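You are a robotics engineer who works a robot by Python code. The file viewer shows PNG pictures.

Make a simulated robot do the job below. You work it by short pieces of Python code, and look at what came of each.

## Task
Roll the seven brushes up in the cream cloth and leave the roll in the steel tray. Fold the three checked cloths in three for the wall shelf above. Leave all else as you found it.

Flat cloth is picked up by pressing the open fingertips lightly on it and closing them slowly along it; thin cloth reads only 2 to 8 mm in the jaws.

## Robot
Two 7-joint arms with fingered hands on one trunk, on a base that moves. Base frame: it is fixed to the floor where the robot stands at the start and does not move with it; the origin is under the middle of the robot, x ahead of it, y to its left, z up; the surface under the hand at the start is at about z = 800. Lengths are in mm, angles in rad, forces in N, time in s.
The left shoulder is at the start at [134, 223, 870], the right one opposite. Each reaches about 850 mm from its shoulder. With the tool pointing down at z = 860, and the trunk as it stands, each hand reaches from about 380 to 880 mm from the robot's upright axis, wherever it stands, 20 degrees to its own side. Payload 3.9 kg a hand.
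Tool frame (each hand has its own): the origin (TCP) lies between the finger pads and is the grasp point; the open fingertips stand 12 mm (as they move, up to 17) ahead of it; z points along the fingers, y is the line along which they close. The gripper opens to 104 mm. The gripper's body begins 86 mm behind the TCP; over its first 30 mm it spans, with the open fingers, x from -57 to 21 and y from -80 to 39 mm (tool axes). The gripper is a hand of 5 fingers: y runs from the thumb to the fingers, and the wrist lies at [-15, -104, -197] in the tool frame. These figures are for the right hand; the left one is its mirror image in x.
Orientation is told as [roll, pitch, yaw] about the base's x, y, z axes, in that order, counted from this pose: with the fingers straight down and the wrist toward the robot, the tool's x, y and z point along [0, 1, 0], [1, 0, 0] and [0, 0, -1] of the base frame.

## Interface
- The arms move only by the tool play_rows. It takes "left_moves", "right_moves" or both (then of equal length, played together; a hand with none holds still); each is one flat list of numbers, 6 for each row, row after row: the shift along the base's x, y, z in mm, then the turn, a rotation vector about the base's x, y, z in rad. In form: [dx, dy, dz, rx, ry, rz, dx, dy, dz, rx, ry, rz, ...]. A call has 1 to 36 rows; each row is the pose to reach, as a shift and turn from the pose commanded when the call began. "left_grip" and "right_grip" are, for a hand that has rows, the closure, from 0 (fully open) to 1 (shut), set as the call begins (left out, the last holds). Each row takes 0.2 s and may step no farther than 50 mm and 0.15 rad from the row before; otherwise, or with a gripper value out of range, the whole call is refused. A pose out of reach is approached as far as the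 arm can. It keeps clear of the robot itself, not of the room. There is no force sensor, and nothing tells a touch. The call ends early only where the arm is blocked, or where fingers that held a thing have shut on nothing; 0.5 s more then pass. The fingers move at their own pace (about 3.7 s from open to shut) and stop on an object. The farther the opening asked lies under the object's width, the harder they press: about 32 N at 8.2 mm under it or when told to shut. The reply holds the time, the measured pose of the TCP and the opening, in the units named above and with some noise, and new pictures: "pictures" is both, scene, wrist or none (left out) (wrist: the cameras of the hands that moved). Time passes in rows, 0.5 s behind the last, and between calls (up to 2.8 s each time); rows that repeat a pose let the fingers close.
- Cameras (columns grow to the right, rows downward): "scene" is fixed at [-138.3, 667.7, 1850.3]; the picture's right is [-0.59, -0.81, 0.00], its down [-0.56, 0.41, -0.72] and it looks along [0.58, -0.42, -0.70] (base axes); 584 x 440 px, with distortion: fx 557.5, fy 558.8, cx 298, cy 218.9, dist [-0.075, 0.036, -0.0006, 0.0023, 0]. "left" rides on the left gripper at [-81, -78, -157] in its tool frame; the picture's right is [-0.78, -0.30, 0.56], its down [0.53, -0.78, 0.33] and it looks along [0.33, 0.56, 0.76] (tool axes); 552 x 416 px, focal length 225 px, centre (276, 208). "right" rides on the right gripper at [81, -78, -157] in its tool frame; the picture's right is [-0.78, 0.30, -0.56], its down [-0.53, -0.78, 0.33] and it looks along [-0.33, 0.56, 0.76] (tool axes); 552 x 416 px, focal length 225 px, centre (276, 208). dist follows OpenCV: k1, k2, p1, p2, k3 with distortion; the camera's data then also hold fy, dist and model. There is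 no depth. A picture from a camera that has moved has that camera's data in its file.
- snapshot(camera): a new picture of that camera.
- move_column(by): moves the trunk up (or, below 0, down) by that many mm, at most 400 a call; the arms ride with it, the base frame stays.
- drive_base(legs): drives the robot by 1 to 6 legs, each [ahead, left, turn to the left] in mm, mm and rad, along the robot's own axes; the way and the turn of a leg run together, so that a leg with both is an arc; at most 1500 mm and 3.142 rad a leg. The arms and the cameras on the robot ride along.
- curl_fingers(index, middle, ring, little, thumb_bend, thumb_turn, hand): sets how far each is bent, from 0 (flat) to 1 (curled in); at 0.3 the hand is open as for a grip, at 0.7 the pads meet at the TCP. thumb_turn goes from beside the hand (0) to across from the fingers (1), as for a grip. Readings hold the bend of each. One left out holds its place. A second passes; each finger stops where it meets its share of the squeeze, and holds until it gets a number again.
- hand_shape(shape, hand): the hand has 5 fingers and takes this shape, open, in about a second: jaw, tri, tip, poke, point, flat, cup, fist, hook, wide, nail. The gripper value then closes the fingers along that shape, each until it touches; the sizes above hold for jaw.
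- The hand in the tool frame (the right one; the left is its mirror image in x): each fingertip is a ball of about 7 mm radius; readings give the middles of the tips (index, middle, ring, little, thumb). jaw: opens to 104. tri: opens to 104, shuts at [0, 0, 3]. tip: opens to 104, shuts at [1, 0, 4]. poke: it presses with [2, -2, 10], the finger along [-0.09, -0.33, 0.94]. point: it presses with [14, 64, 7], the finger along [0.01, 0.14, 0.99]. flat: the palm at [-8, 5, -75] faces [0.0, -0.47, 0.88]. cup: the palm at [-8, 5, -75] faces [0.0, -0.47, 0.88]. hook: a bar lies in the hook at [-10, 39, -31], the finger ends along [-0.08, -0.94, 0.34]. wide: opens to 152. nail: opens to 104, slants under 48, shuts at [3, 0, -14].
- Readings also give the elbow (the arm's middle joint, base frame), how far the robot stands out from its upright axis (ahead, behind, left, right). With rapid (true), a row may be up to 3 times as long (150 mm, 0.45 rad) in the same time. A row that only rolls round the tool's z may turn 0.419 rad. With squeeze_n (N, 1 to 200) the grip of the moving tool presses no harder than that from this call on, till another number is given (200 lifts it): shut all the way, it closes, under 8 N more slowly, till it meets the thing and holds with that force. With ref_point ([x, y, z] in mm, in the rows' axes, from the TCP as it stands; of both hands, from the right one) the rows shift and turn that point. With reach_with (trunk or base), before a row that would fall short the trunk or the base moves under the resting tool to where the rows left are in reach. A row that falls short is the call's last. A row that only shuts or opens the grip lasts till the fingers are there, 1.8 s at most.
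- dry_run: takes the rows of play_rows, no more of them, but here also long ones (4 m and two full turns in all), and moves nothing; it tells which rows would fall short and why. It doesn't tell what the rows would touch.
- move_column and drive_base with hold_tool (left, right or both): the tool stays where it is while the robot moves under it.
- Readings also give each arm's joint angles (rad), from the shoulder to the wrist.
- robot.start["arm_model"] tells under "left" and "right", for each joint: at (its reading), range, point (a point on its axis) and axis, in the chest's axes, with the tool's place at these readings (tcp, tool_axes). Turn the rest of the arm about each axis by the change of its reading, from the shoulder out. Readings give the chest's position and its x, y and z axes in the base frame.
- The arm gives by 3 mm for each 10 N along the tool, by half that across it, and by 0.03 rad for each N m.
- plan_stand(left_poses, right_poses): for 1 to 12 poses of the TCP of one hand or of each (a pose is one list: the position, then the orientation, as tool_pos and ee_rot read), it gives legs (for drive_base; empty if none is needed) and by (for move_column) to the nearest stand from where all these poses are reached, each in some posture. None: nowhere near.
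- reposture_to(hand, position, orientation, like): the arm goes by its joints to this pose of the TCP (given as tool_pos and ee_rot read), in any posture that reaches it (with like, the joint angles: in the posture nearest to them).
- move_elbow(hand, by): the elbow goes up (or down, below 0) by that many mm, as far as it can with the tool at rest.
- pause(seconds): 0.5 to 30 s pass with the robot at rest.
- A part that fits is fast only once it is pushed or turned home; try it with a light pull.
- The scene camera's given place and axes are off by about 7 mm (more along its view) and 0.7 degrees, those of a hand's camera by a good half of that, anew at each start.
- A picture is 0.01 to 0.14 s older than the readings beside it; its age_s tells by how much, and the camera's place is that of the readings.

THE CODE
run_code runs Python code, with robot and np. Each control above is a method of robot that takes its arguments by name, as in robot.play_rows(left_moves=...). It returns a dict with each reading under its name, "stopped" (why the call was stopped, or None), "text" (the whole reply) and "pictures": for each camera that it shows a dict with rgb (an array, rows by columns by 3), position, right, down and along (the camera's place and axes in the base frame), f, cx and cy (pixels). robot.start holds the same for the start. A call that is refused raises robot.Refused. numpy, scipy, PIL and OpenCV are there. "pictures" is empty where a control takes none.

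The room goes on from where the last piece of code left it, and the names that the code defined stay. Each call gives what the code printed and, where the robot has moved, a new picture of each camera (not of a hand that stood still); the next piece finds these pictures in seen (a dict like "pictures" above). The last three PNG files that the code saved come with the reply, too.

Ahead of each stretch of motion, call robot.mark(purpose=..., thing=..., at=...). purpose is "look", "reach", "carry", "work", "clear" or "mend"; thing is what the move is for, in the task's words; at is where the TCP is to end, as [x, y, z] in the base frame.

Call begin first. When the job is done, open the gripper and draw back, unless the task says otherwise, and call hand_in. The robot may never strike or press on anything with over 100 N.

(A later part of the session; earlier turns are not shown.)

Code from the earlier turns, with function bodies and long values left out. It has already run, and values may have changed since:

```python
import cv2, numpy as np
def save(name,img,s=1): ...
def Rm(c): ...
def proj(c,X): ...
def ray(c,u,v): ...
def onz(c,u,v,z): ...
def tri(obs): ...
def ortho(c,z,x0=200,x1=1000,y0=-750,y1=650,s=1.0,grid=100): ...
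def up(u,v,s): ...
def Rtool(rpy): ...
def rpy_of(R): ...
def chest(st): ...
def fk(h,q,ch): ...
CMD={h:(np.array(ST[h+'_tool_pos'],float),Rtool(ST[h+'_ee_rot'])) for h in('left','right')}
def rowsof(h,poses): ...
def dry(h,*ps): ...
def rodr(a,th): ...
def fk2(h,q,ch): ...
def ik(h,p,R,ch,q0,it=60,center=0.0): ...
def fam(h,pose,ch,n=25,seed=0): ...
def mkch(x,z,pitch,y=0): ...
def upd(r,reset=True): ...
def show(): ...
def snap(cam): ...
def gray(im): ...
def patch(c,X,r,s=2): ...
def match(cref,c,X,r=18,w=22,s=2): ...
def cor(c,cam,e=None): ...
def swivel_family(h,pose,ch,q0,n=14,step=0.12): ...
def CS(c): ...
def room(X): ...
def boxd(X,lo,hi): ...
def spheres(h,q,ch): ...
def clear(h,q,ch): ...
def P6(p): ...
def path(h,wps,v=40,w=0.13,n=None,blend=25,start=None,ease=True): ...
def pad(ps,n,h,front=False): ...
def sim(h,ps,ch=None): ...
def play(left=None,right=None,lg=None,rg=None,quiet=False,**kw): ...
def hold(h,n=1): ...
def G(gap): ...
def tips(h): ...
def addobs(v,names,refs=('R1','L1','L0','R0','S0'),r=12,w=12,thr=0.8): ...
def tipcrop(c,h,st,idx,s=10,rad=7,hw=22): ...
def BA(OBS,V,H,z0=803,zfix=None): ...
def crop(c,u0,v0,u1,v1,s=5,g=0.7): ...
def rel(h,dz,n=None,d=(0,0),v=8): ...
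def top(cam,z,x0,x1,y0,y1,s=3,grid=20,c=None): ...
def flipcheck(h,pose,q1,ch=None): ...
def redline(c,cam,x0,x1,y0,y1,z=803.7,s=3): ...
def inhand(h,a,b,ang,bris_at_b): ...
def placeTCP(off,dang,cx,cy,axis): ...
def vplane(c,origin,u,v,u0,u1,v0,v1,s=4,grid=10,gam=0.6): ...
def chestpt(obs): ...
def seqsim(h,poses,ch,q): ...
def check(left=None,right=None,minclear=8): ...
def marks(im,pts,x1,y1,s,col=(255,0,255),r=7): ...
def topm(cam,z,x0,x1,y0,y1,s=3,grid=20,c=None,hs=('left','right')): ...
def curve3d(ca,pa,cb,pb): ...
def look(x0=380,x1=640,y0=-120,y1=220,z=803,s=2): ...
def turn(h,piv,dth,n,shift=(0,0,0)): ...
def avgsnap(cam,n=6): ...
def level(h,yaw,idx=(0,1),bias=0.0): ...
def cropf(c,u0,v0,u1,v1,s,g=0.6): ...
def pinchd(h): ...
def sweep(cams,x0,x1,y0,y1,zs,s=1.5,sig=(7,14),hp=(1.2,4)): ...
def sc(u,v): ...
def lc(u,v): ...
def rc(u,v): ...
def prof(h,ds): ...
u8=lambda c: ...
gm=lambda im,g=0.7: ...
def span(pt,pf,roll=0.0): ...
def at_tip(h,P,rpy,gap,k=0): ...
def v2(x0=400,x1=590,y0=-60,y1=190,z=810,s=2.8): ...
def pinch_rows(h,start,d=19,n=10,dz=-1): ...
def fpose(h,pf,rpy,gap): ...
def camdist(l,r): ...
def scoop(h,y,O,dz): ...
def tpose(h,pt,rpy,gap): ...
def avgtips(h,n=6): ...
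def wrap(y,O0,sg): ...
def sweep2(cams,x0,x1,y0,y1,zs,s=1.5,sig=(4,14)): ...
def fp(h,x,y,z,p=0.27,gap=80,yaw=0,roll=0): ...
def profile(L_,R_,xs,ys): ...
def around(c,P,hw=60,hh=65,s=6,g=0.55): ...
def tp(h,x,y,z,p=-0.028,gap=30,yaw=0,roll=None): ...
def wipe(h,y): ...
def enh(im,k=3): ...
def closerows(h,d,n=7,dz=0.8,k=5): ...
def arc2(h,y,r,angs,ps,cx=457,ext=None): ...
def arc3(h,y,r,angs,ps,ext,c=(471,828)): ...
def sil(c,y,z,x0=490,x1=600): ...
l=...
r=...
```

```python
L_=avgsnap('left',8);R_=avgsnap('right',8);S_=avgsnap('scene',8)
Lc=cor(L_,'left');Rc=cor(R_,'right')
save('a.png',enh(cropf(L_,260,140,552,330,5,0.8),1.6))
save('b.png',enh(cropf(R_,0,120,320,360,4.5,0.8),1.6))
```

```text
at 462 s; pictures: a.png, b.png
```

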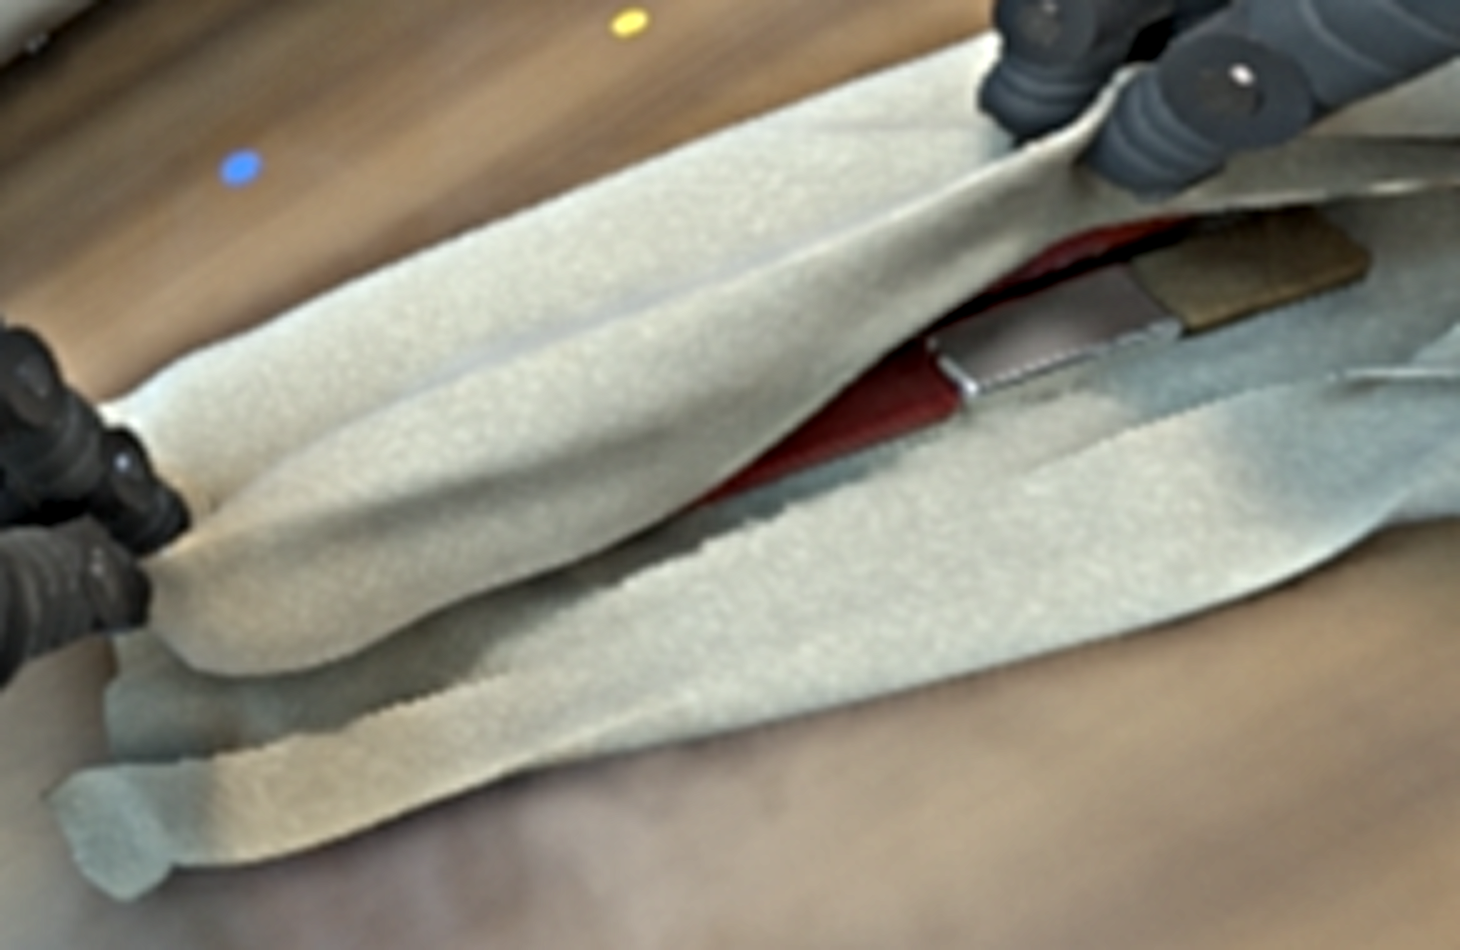

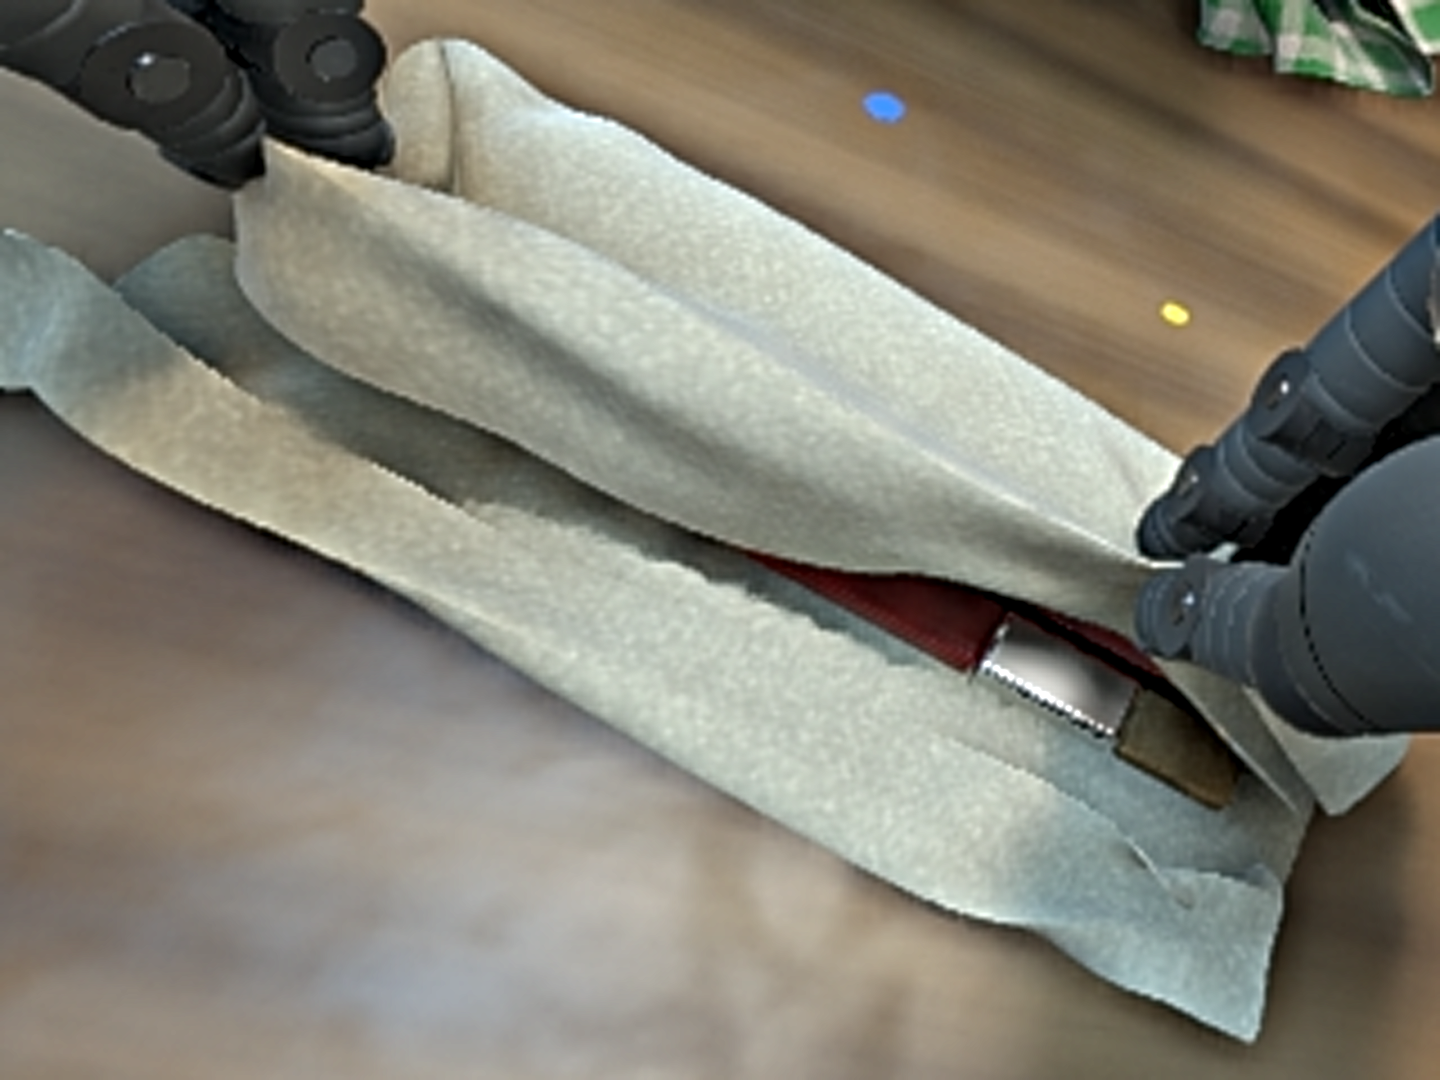

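```python
for n,a,b in [('f1',(453.6,217.6),(217.8,268.4)),('f2',(495.6,205),(247.8,282.9)),('tip',(533.6,191.6),(271.6,299)),('hemL',(303,274.4),(60,191)),('hemL2',(296,270),(55,183))]:
    print(n,tri([(Lc,*a),(Rc,*b)]))
# hem edge: curves in both cams
El=[(160,635),(215,672),(280,675),(350,655),(440,610),(530,575),(620,540),(700,500),(780,440),(860,370),(930,320),(1000,275),(1060,240),(1130,222)]
Er=[(236,265),(262,315),(330,365),(420,402),(510,440),(600,492),(680,530),(760,552),(850,572),(930,572),(1000,590),(1070,610),(1130,635)]
def dens(E,o,s):
    E=np.array(E,float)/s+o;t=np.linspace(0,len(E)-1,300);return np.stack([np.interp(t,np.arange(len(E)),E[:,i]) for i in(0,1)],1)
dr=dens(Er,(0,120),4.5)
for p in np.array(El)/5+(260,140):
    best=min(((np.abs(tri([(Lc,*p),(Rc,*q)])[1]).sum(),tuple(tri([(Lc,*p),(Rc,*q)])[0].round())) for q in dr if 800<tri([(Lc,*p),(Rc,*q)])[0][2]<860))
    print(p,best)
```

```text
f1 (array([433.53965632,  42.78175002, 807.67723381]), [[0.7, 1.0], [0.5, -1.0]])
f2 (array([425.07935446,  13.25411336, 807.22592006]), [[-0.4, -0.5], [-0.2, 0.5]])
tip (array([416.90025154, -12.99220721, 805.47774683]), [[0.8, 0.9], [0.4, -0.9]])
hemL (array([462.943937  , 174.98727736, 817.16564677]), [[0.8, 1.8], [1.5, -1.9]])
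hemL2 (array([465.92618246, 177.60448662, 823.91152647]), [[1.4, 2.9], [2.3, -3.2]])
[292. 267.] (np.float64(13.1), (np.float64(468.0), np.float64(179.0), np.float64(828.0)))
[303.  274.4] (np.float64(0.2), (np.float64(458.0), np.float64(173.0), np.float64(832.0)))
[316. 275.] (np.float64(0.0), (np.float64(453.0), np.float64(164.0), np.float64(828.0)))
[330. 271.] (np.float64(0.0), (np.float64(444.0), np.float64(152.0), np.float64(840.0)))
[348. 262.] (np.float64(0.0), (np.float64(447.0), np.float64(136.0), np.float64(825.0)))
[366. 255.] (np.float64(0.0), (np.float64(431.0), np.float64(126.0), np.float64(859.0)))
[384. 248.] (np.float64(0.2), (np.float64(449.0), np.float64(100.0), np.float64(801.0)))
[400. 240.] (np.float64(0.0), (np.float64(440.0), np.float64(91.0), np.float64(820.0)))
[416. 228.] (np.float64(0.1), (np.float64(442.0), np.float64(73.0), np.float64(815.0)))
[432. 214.] (np.float64(0.1), (np.float64(439.0), np.float64(62.0), np.float64(830.0)))
[446. 204.] (np.float64(0.0), (np.float64(439.0), np.float64(50.0), np.float64(832.0)))
[460. 195.] (np.float64(0.0), (np.float64(438.0), np.float64(38.0), np.float64(833.0)))
[472. 188.] (np.float64(0.0), (np.float64(438.0), np.float64(26.0), np.float64(829.0)))
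[486.  184.4] (np.float64(1.8), (np.float64(425.0), np.float64(39.0), np.float64(859.0)))
at 462 s; pictures: none, as the robot has not moved
```

```python
l=path('left',[[484,175,843,-0.2,-0.1,-0.22],[494,173,837,-0.2,-0.06,-0.24]],v=6,n=5)
r=path('right',[[441,15,842,0.2,-0.1,-0.22],[440,15,833,0.2,-0.06,-0.24]],v=6,n=5)
play(l,r,quiet=True)
l=prof('left',[[0,0,0],[0,0,1],[0,0,3],[-1,0,9],[-3,0,20],[-6,0,28]]);r=prof('right',[[0,0,0],[0,0,1],[0,0,3],[-1,0,9],[-3,-3,20],[-6,-8,28]])
play(l,r,lg=G(32),rg=G(32))
L_,R_,S_=v2(380,600,-90,220,810,2.4)
```

```text
t 465.8 stopped None base [-0.9, 116.4, 0.011] chest [-15.5, 116.9, 1168.1] pitch 0.048 trav [-279.0, 112.0]
  left [486.7, 173.6, 862.8] [-0.199, -0.061, -0.239] gap 31.0 jaw q [1.44, 0.66, -1.75, 1.92, 0.69, -0.91, 1.4] el [284.0, 530.0, 1113.0]
  right [433.9, 7.3, 861.0] [0.195, -0.059, -0.239] gap 31.7 jaw q [0.4, 0.38, -0.61, 2.21, 0.06, -1.69, 1.02] el [148.0, -216.0, 879.0]
at 466 s; pictures: scene, right, left, t.png, t3.png, s.png
```

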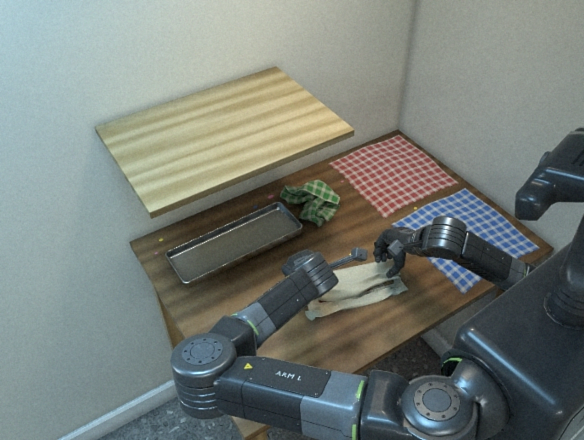

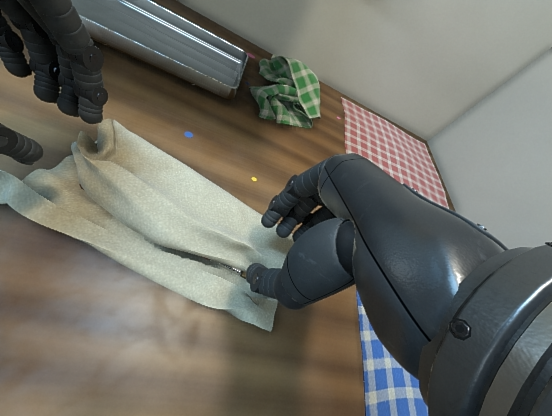

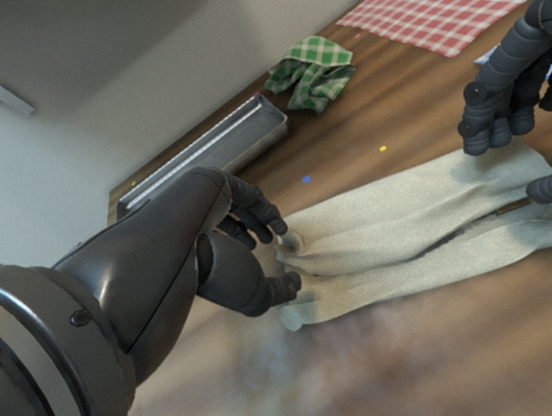

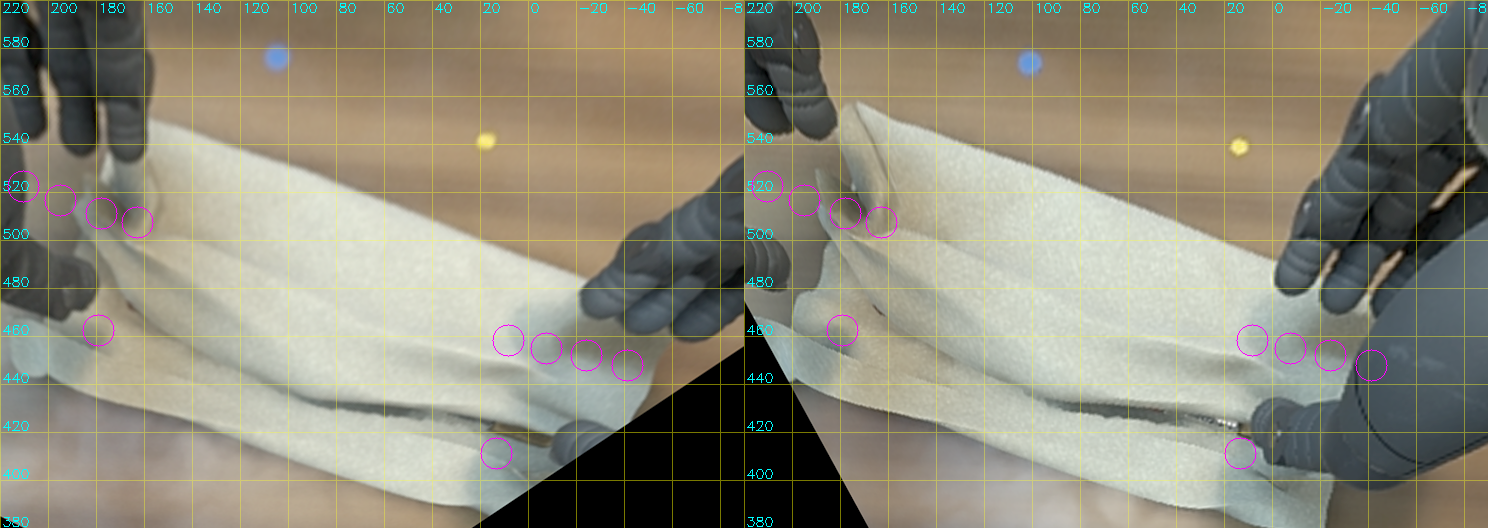

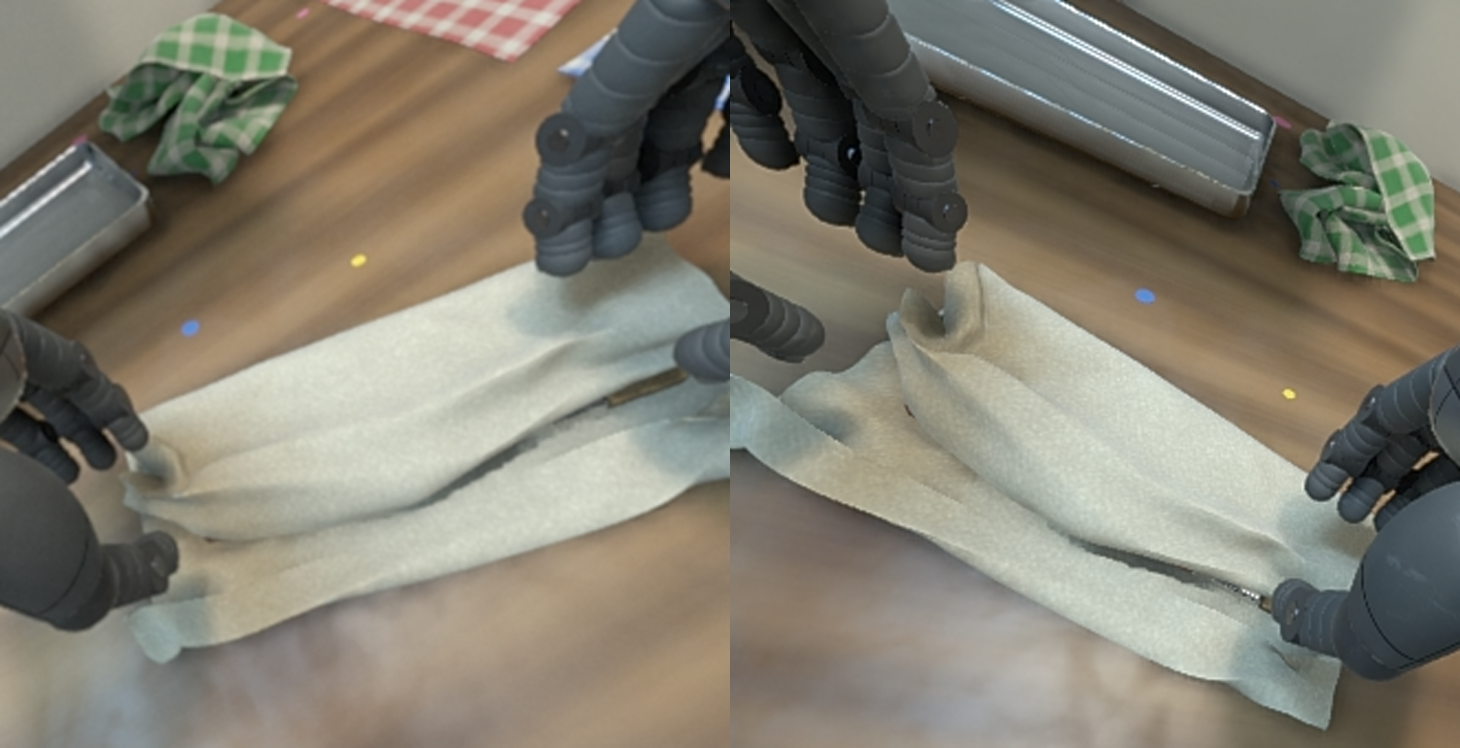

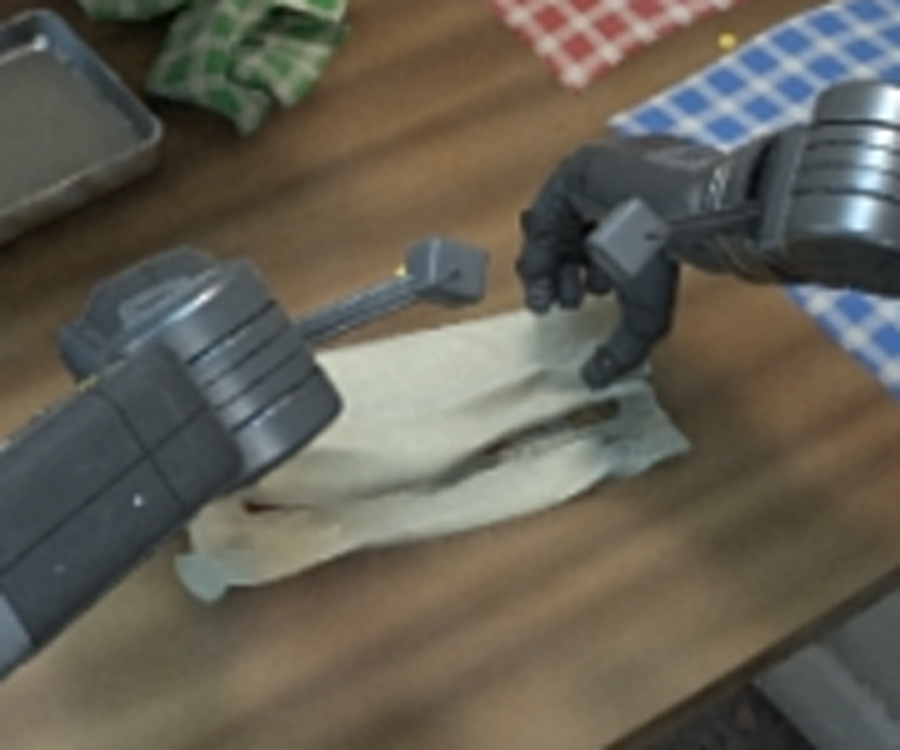

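```python
robot.mark(purpose='work',thing='cream cloth (snug the brushes into the inner flap)',at=[425,92,818])
A=fp('left',420,86,813.3,p=0.08,gap=70,yaw=-0.42,roll=-0.1)
l=path('left',[(np.array([430,150,866.]),Rtool([-0.15,0.02,-0.35])),(A[0]+[0,4,28],A[1]),A],v=[28,22,10],n=10)
r=path('right',[[410,-60,872,0.22,0,-0.25],[395,-85,872,0.22,0.02,-0.25]],v=28,n=6)
r=pad(r,len(l),'right')
print(A[0],camdist(l,r),np.min([np.linalg.norm(a[0]-b[0]) for a,b in zip(l,r)]))
ok=check(l,r)
```

```text
[380.94569111 100.34271172 823.09728207] 81.11996768159123 176.95481451901043
left 10 {'clear': (55, 'table', 'knuck'), 'err': np.float64(0.2), 'margin': np.float64(0.44), 'q': [1.42, 0.43, -1.83, 2.03, 0.69, -1.13, 1.45], 'el': [318.0, 463.0, 1097.0]}
right 10 {'clear': (49, 'side', 'elbow'), 'err': np.float64(0.4), 'margin': np.float64(0.15), 'q': [0.23, 0.61, -0.3, 2.37, 0.38, -1.67, 0.97], 'el': [97.0, -289.0, 899.0]}
['every row is in reach']
at 466 s; pictures: scene
```

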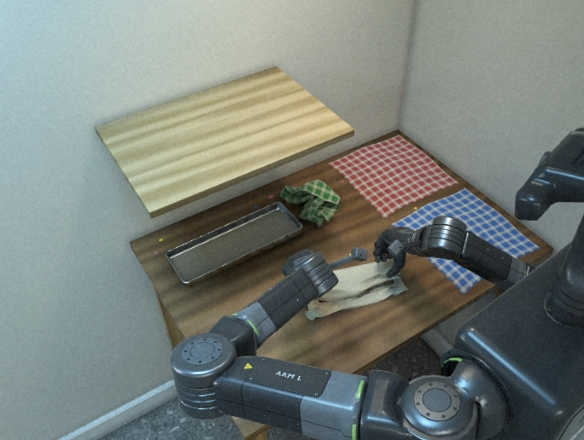

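```python
play(l,r,lg=G(70));print(tips('left').round(1))
L_,R_,S_=v2(380,600,-90,220,808,2.4)
```

```text
t 468.7 stopped None base [-0.9, 116.4, 0.011] chest [-16.0, 115.8, 1168.7] pitch 0.047 trav [-279.0, 112.0]
  left [379.8, 99.7, 821.2] [-0.101, 0.082, -0.422] gap 72.0 jaw q [1.4, 0.43, -1.83, 2.03, 0.68, -1.12, 1.45] el [317.0, 463.0, 1093.0]
  right [394.7, -85.3, 872.2] [0.218, 0.019, -0.252] gap 31.7 jaw q [0.22, 0.62, -0.31, 2.37, 0.37, -1.66, 0.98] el [94.0, -290.0, 900.0]
[[414.3  77.8 814.4]
 [421.5  92.8 812.1]
 [430.2 107.3 814.4]
 [439.2 120.6 825.8]
 [340.7 117.2 822.5]]
at 469 s; pictures: scene, right, left, t.png, t3.png, s.png
```

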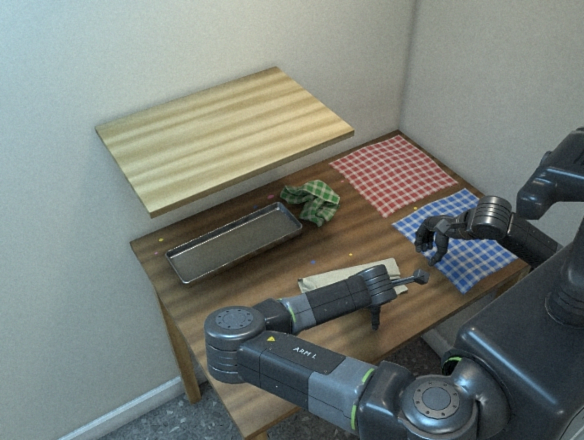

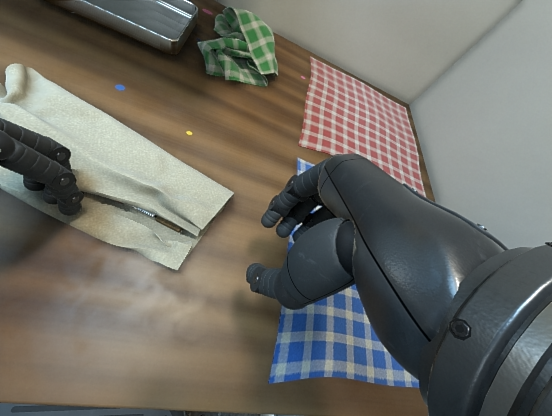

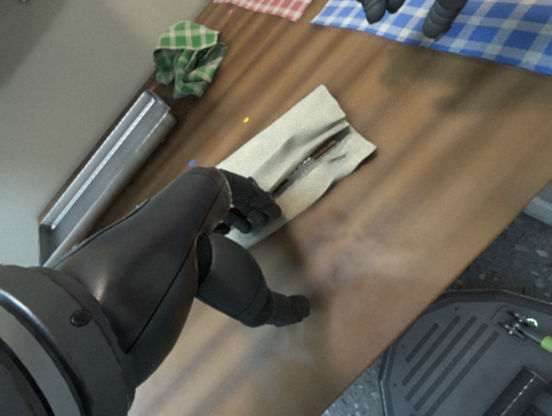

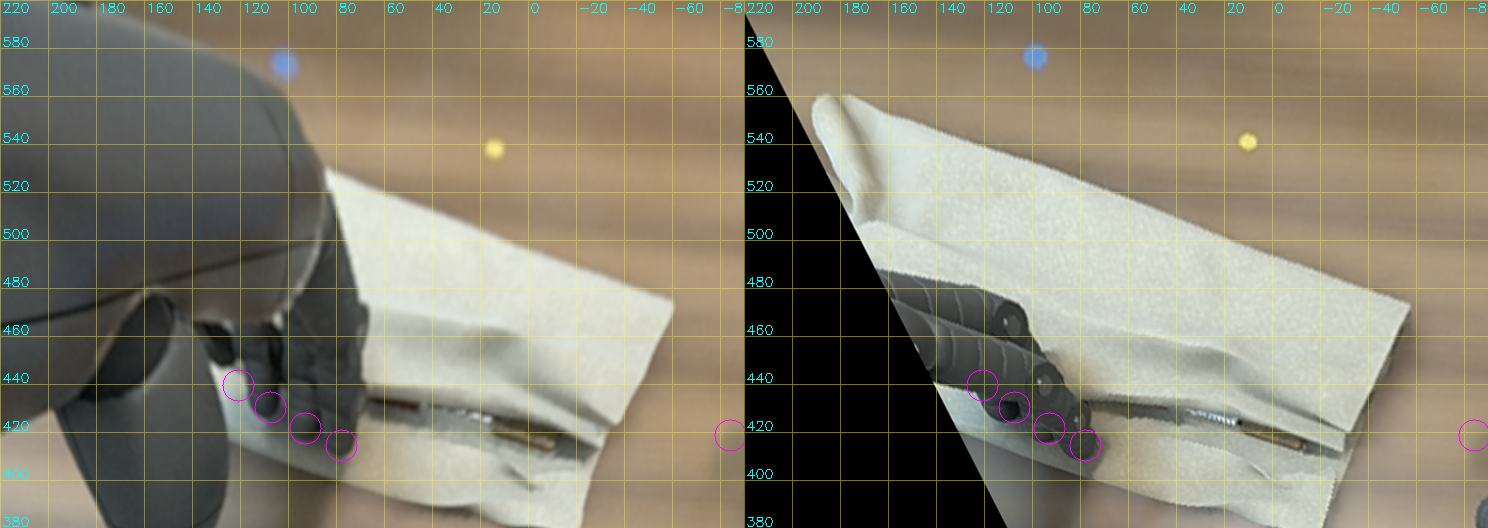

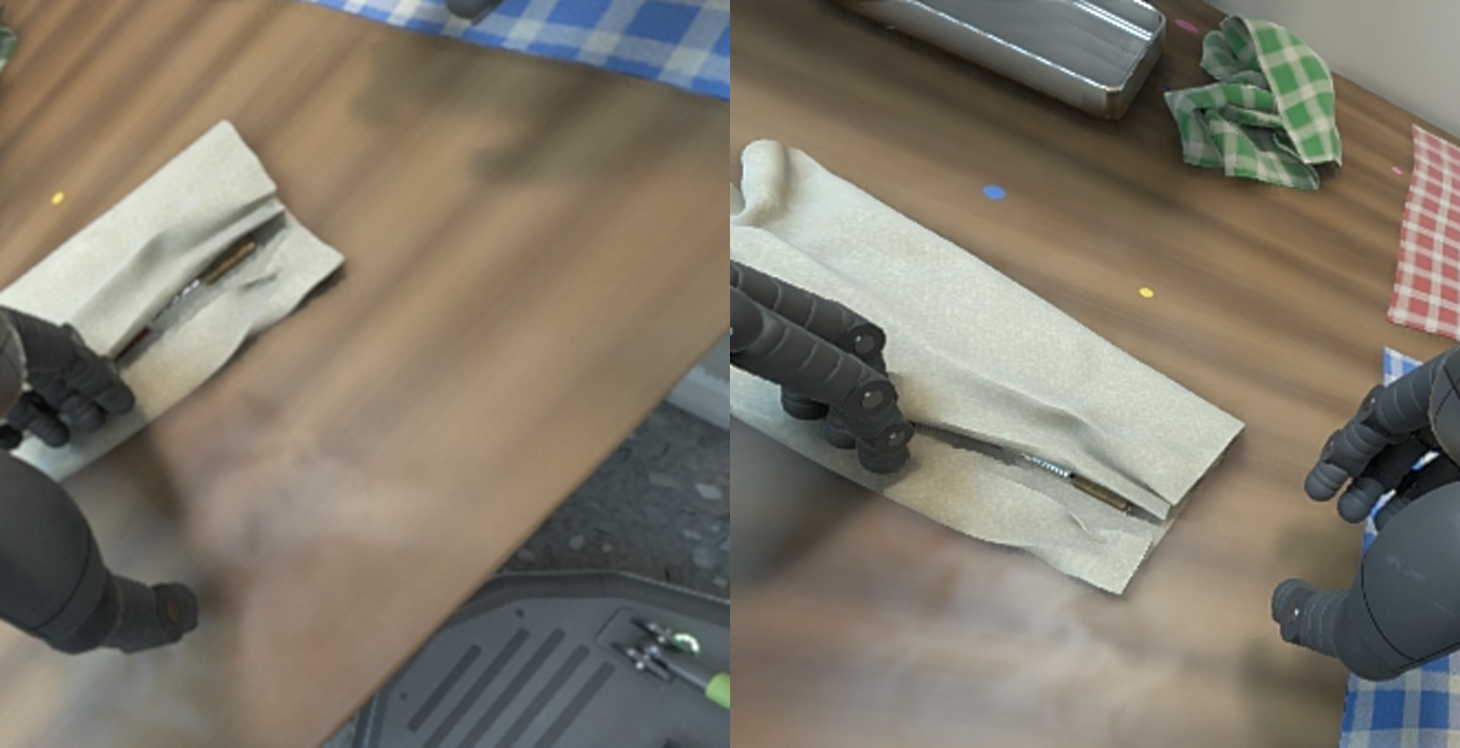

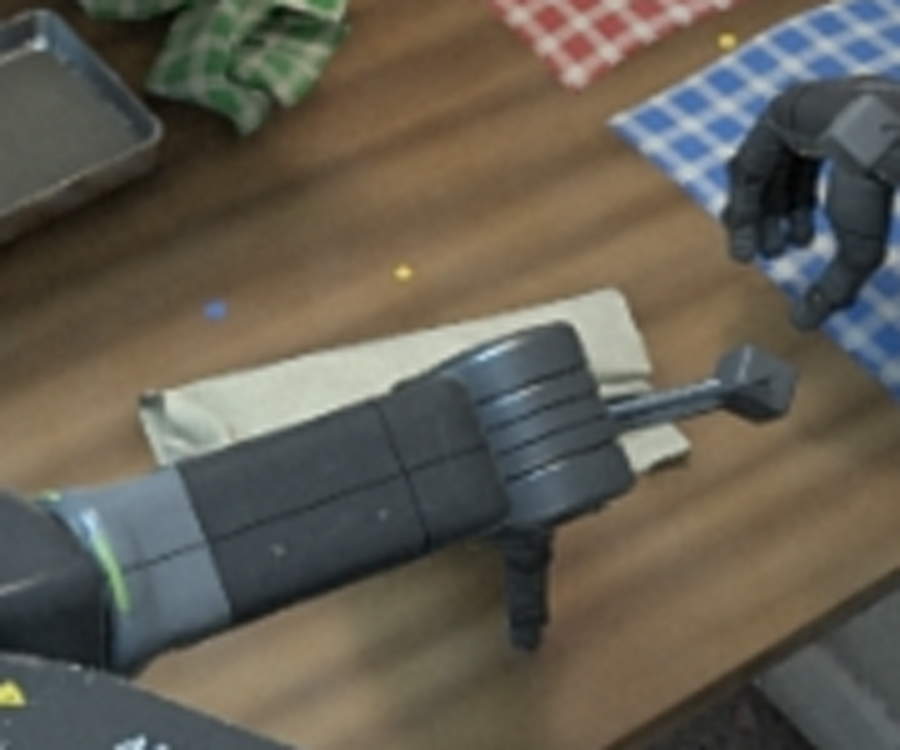

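```python
u=np.array([0.93,-0.37,0])
l=prof('left',[u*6,u*13,u*19+[0,0,-1],u*25+[0,0,-1.5],u*31+[0,0,-1.5]])
play(l,None);print(tips('left').round(1))
L_,R_,S_=v2(380,600,-90,220,808,2.4)
```

```text
t 470.1 stopped None base [-0.9, 116.4, 0.011] chest [-16.0, 115.7, 1168.8] pitch 0.047 trav [-279.0, 112.0]
  left [408.9, 88.9, 819.9] [-0.101, 0.08, -0.422] gap 71.7 jaw q [1.42, 0.39, -1.83, 1.91, 0.73, -1.06, 1.4] el [323.0, 450.0, 1097.0]
  right [394.7, -85.4, 872.1] [0.218, 0.019, -0.252] gap 31.7 jaw q [0.22, 0.62, -0.31, 2.37, 0.37, -1.66, 0.98] el [94.0, -290.0, 901.0]
[[443.4  67.  813.2]
 [450.6  82.  810.9]
 [457.6  97.2 813.9]
 [468.3 109.8 824.6]
 [369.8 106.4 821.1]]
at 470 s; pictures: scene, left, t.png, t3.png, s.png
```

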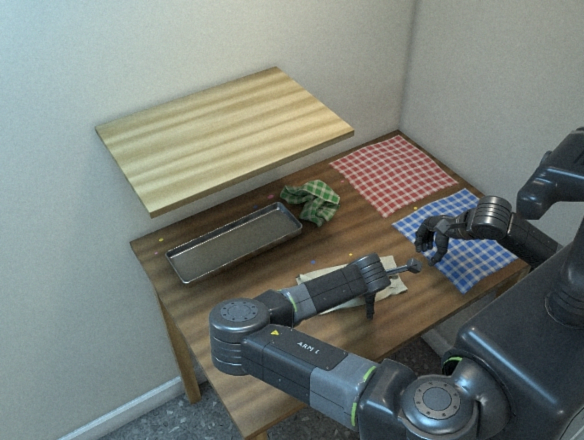

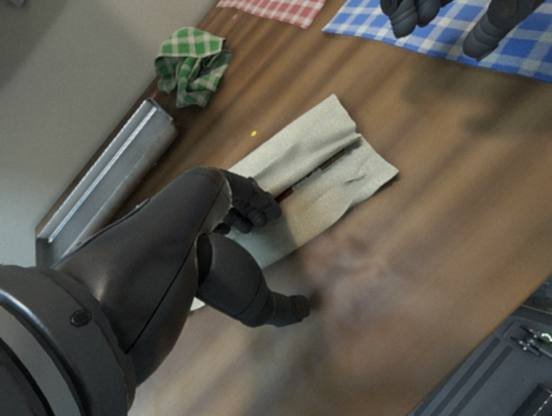

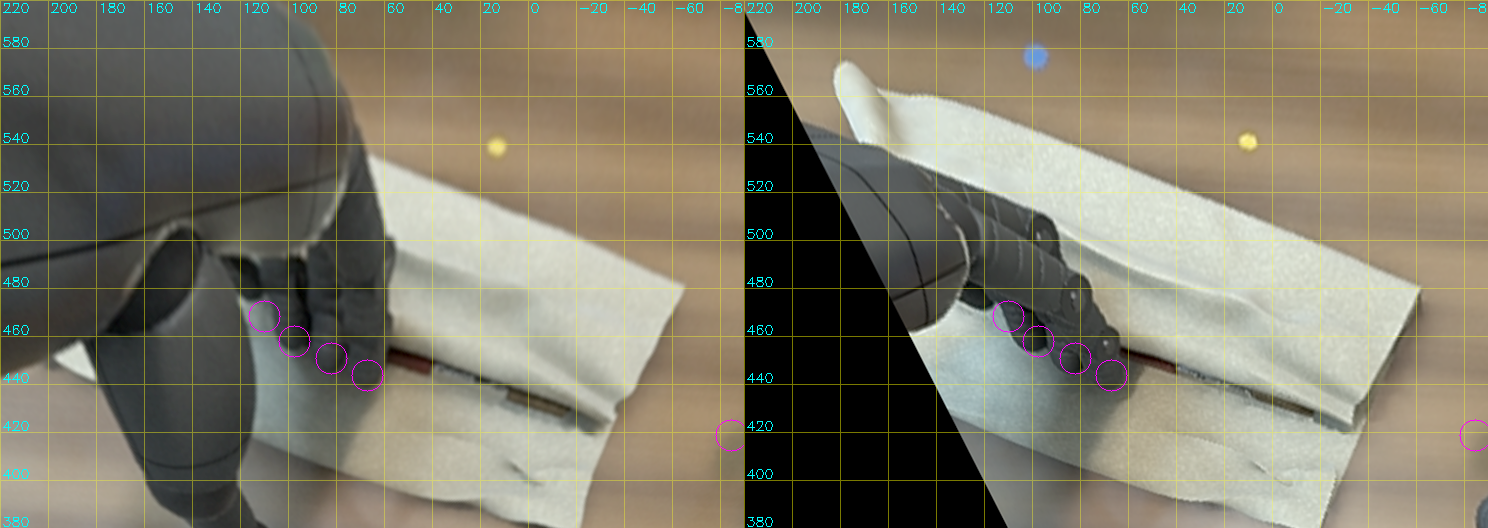

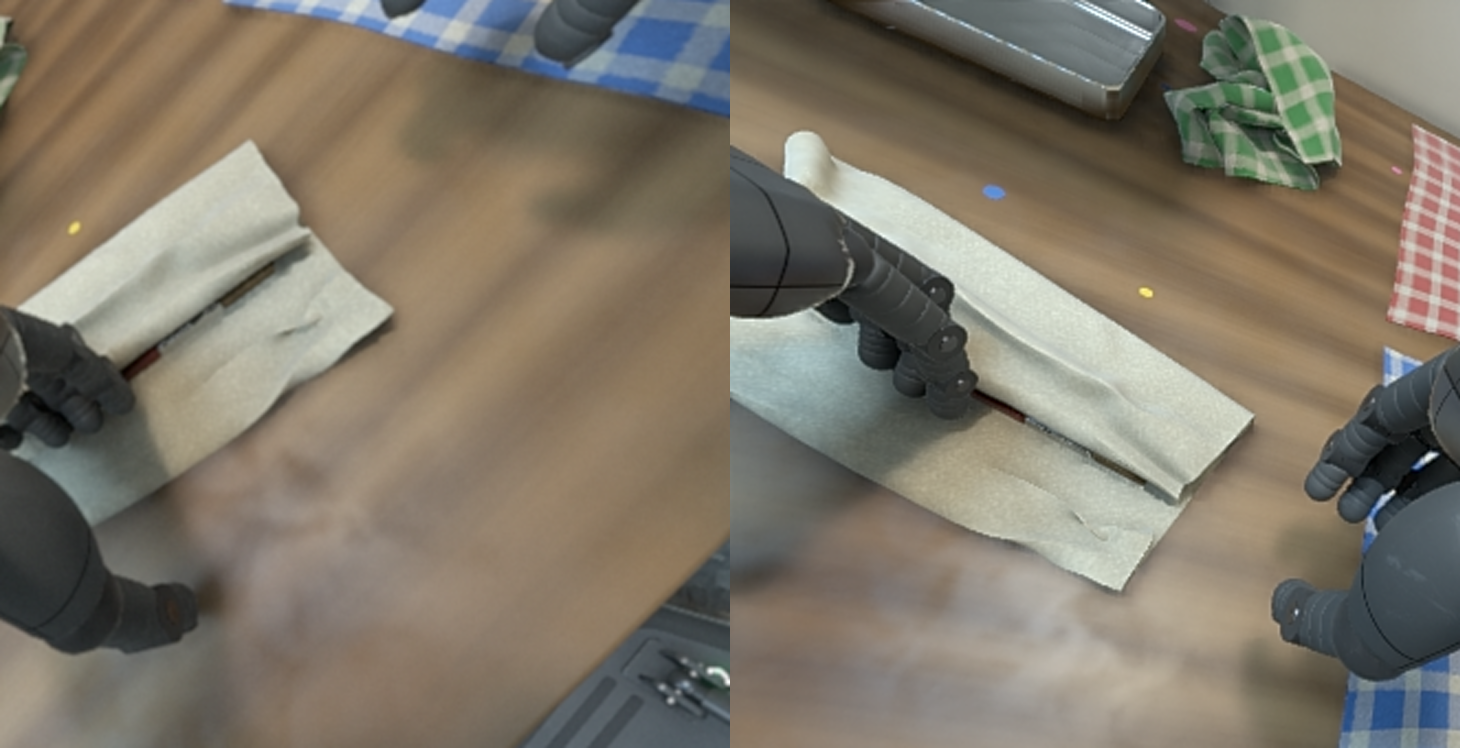

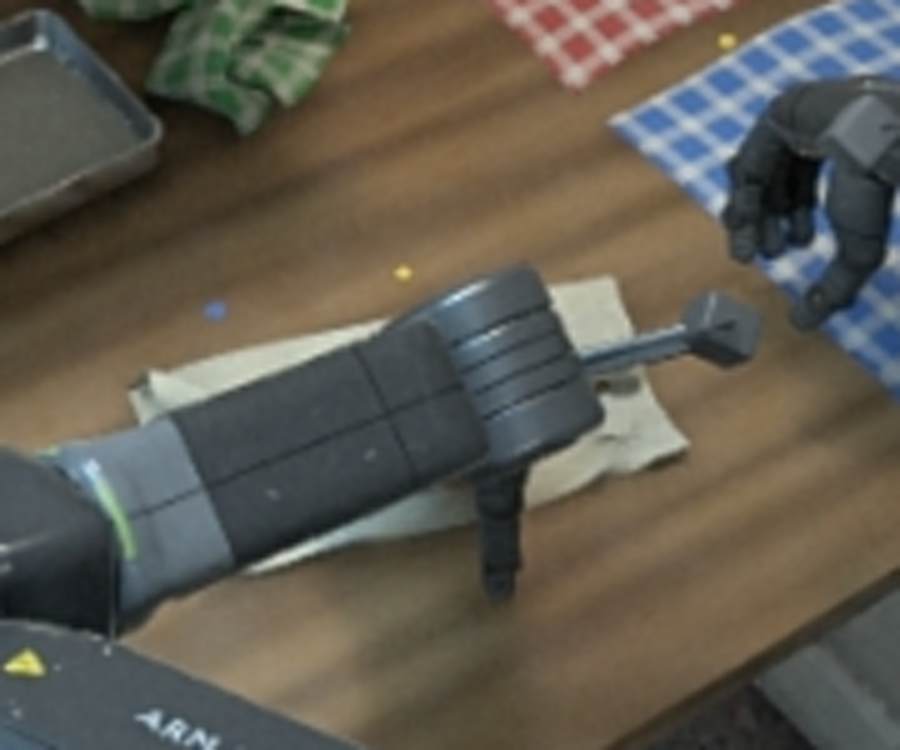

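```python
B=fp('left',457,72,811.9,p=0.08,gap=71,yaw=-0.48,roll=-0.1)
l=path('left',[B],v=5,n=3)
l+=path('left',[(B[0]+[-6,3,12],B[1]),[425,150,850,-0.15,0.03,-0.4],[440,190,850,-0.15,0.0,-0.36]],v=[12,30,30],n=6,start=l[-1])
r=[CMD['right']]*4+path('right',[[392,-40,864,0.18,0.02,-0.3],[392,-8,848,0.15,0.0,-0.33]],v=24,n=5)
print(camdist(l,r))
if check(l,r):
    play(l[:3],None,quiet=True)
    play(l[3:],r[3:],lg=G(38),rg=G(38))
    L_,R_,S_=v2(360,600,-90,230,808,2.3)
```

```text
89.82152443407114
left 9 {'clear': (54, 'table', 'knuck'), 'err': np.float64(0.3), 'margin': np.float64(0.48), 'q': [1.48, 0.74, -1.82, 2.04, 0.74, -0.9, 1.29], 'el': [270.0, 547.0, 1124.0]}
right 9 {'clear': (47, 'side', 'elbow'), 'err': np.float64(0.0), 'margin': np.float64(0.15), 'q': [0.34, 0.4, -0.65, 2.3, 0.01, -1.83, 1.1], 'el': [132.0, -223.0, 874.0]}
['every row is in reach']
t 473.1 stopped None base [-0.9, 116.4, 0.011] chest [-15.8, 116.7, 1168.4] pitch 0.048 trav [-279.0, 112.0]
  left [439.6, 190.9, 847.7] [-0.157, 0.0, -0.365] gap 37.1 jaw q [1.46, 0.74, -1.82, 2.03, 0.73, -0.89, 1.29] el [270.0, 549.0, 1119.0]
  right [391.3, -7.7, 848.2] [0.147, 0.002, -0.326] gap 37.4 jaw q [0.33, 0.4, -0.64, 2.3, 0.01, -1.82, 1.09] el [128.0, -221.0, 873.0]
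at 473 s; pictures: scene, right, left, t.png, t3.png, s.png
```

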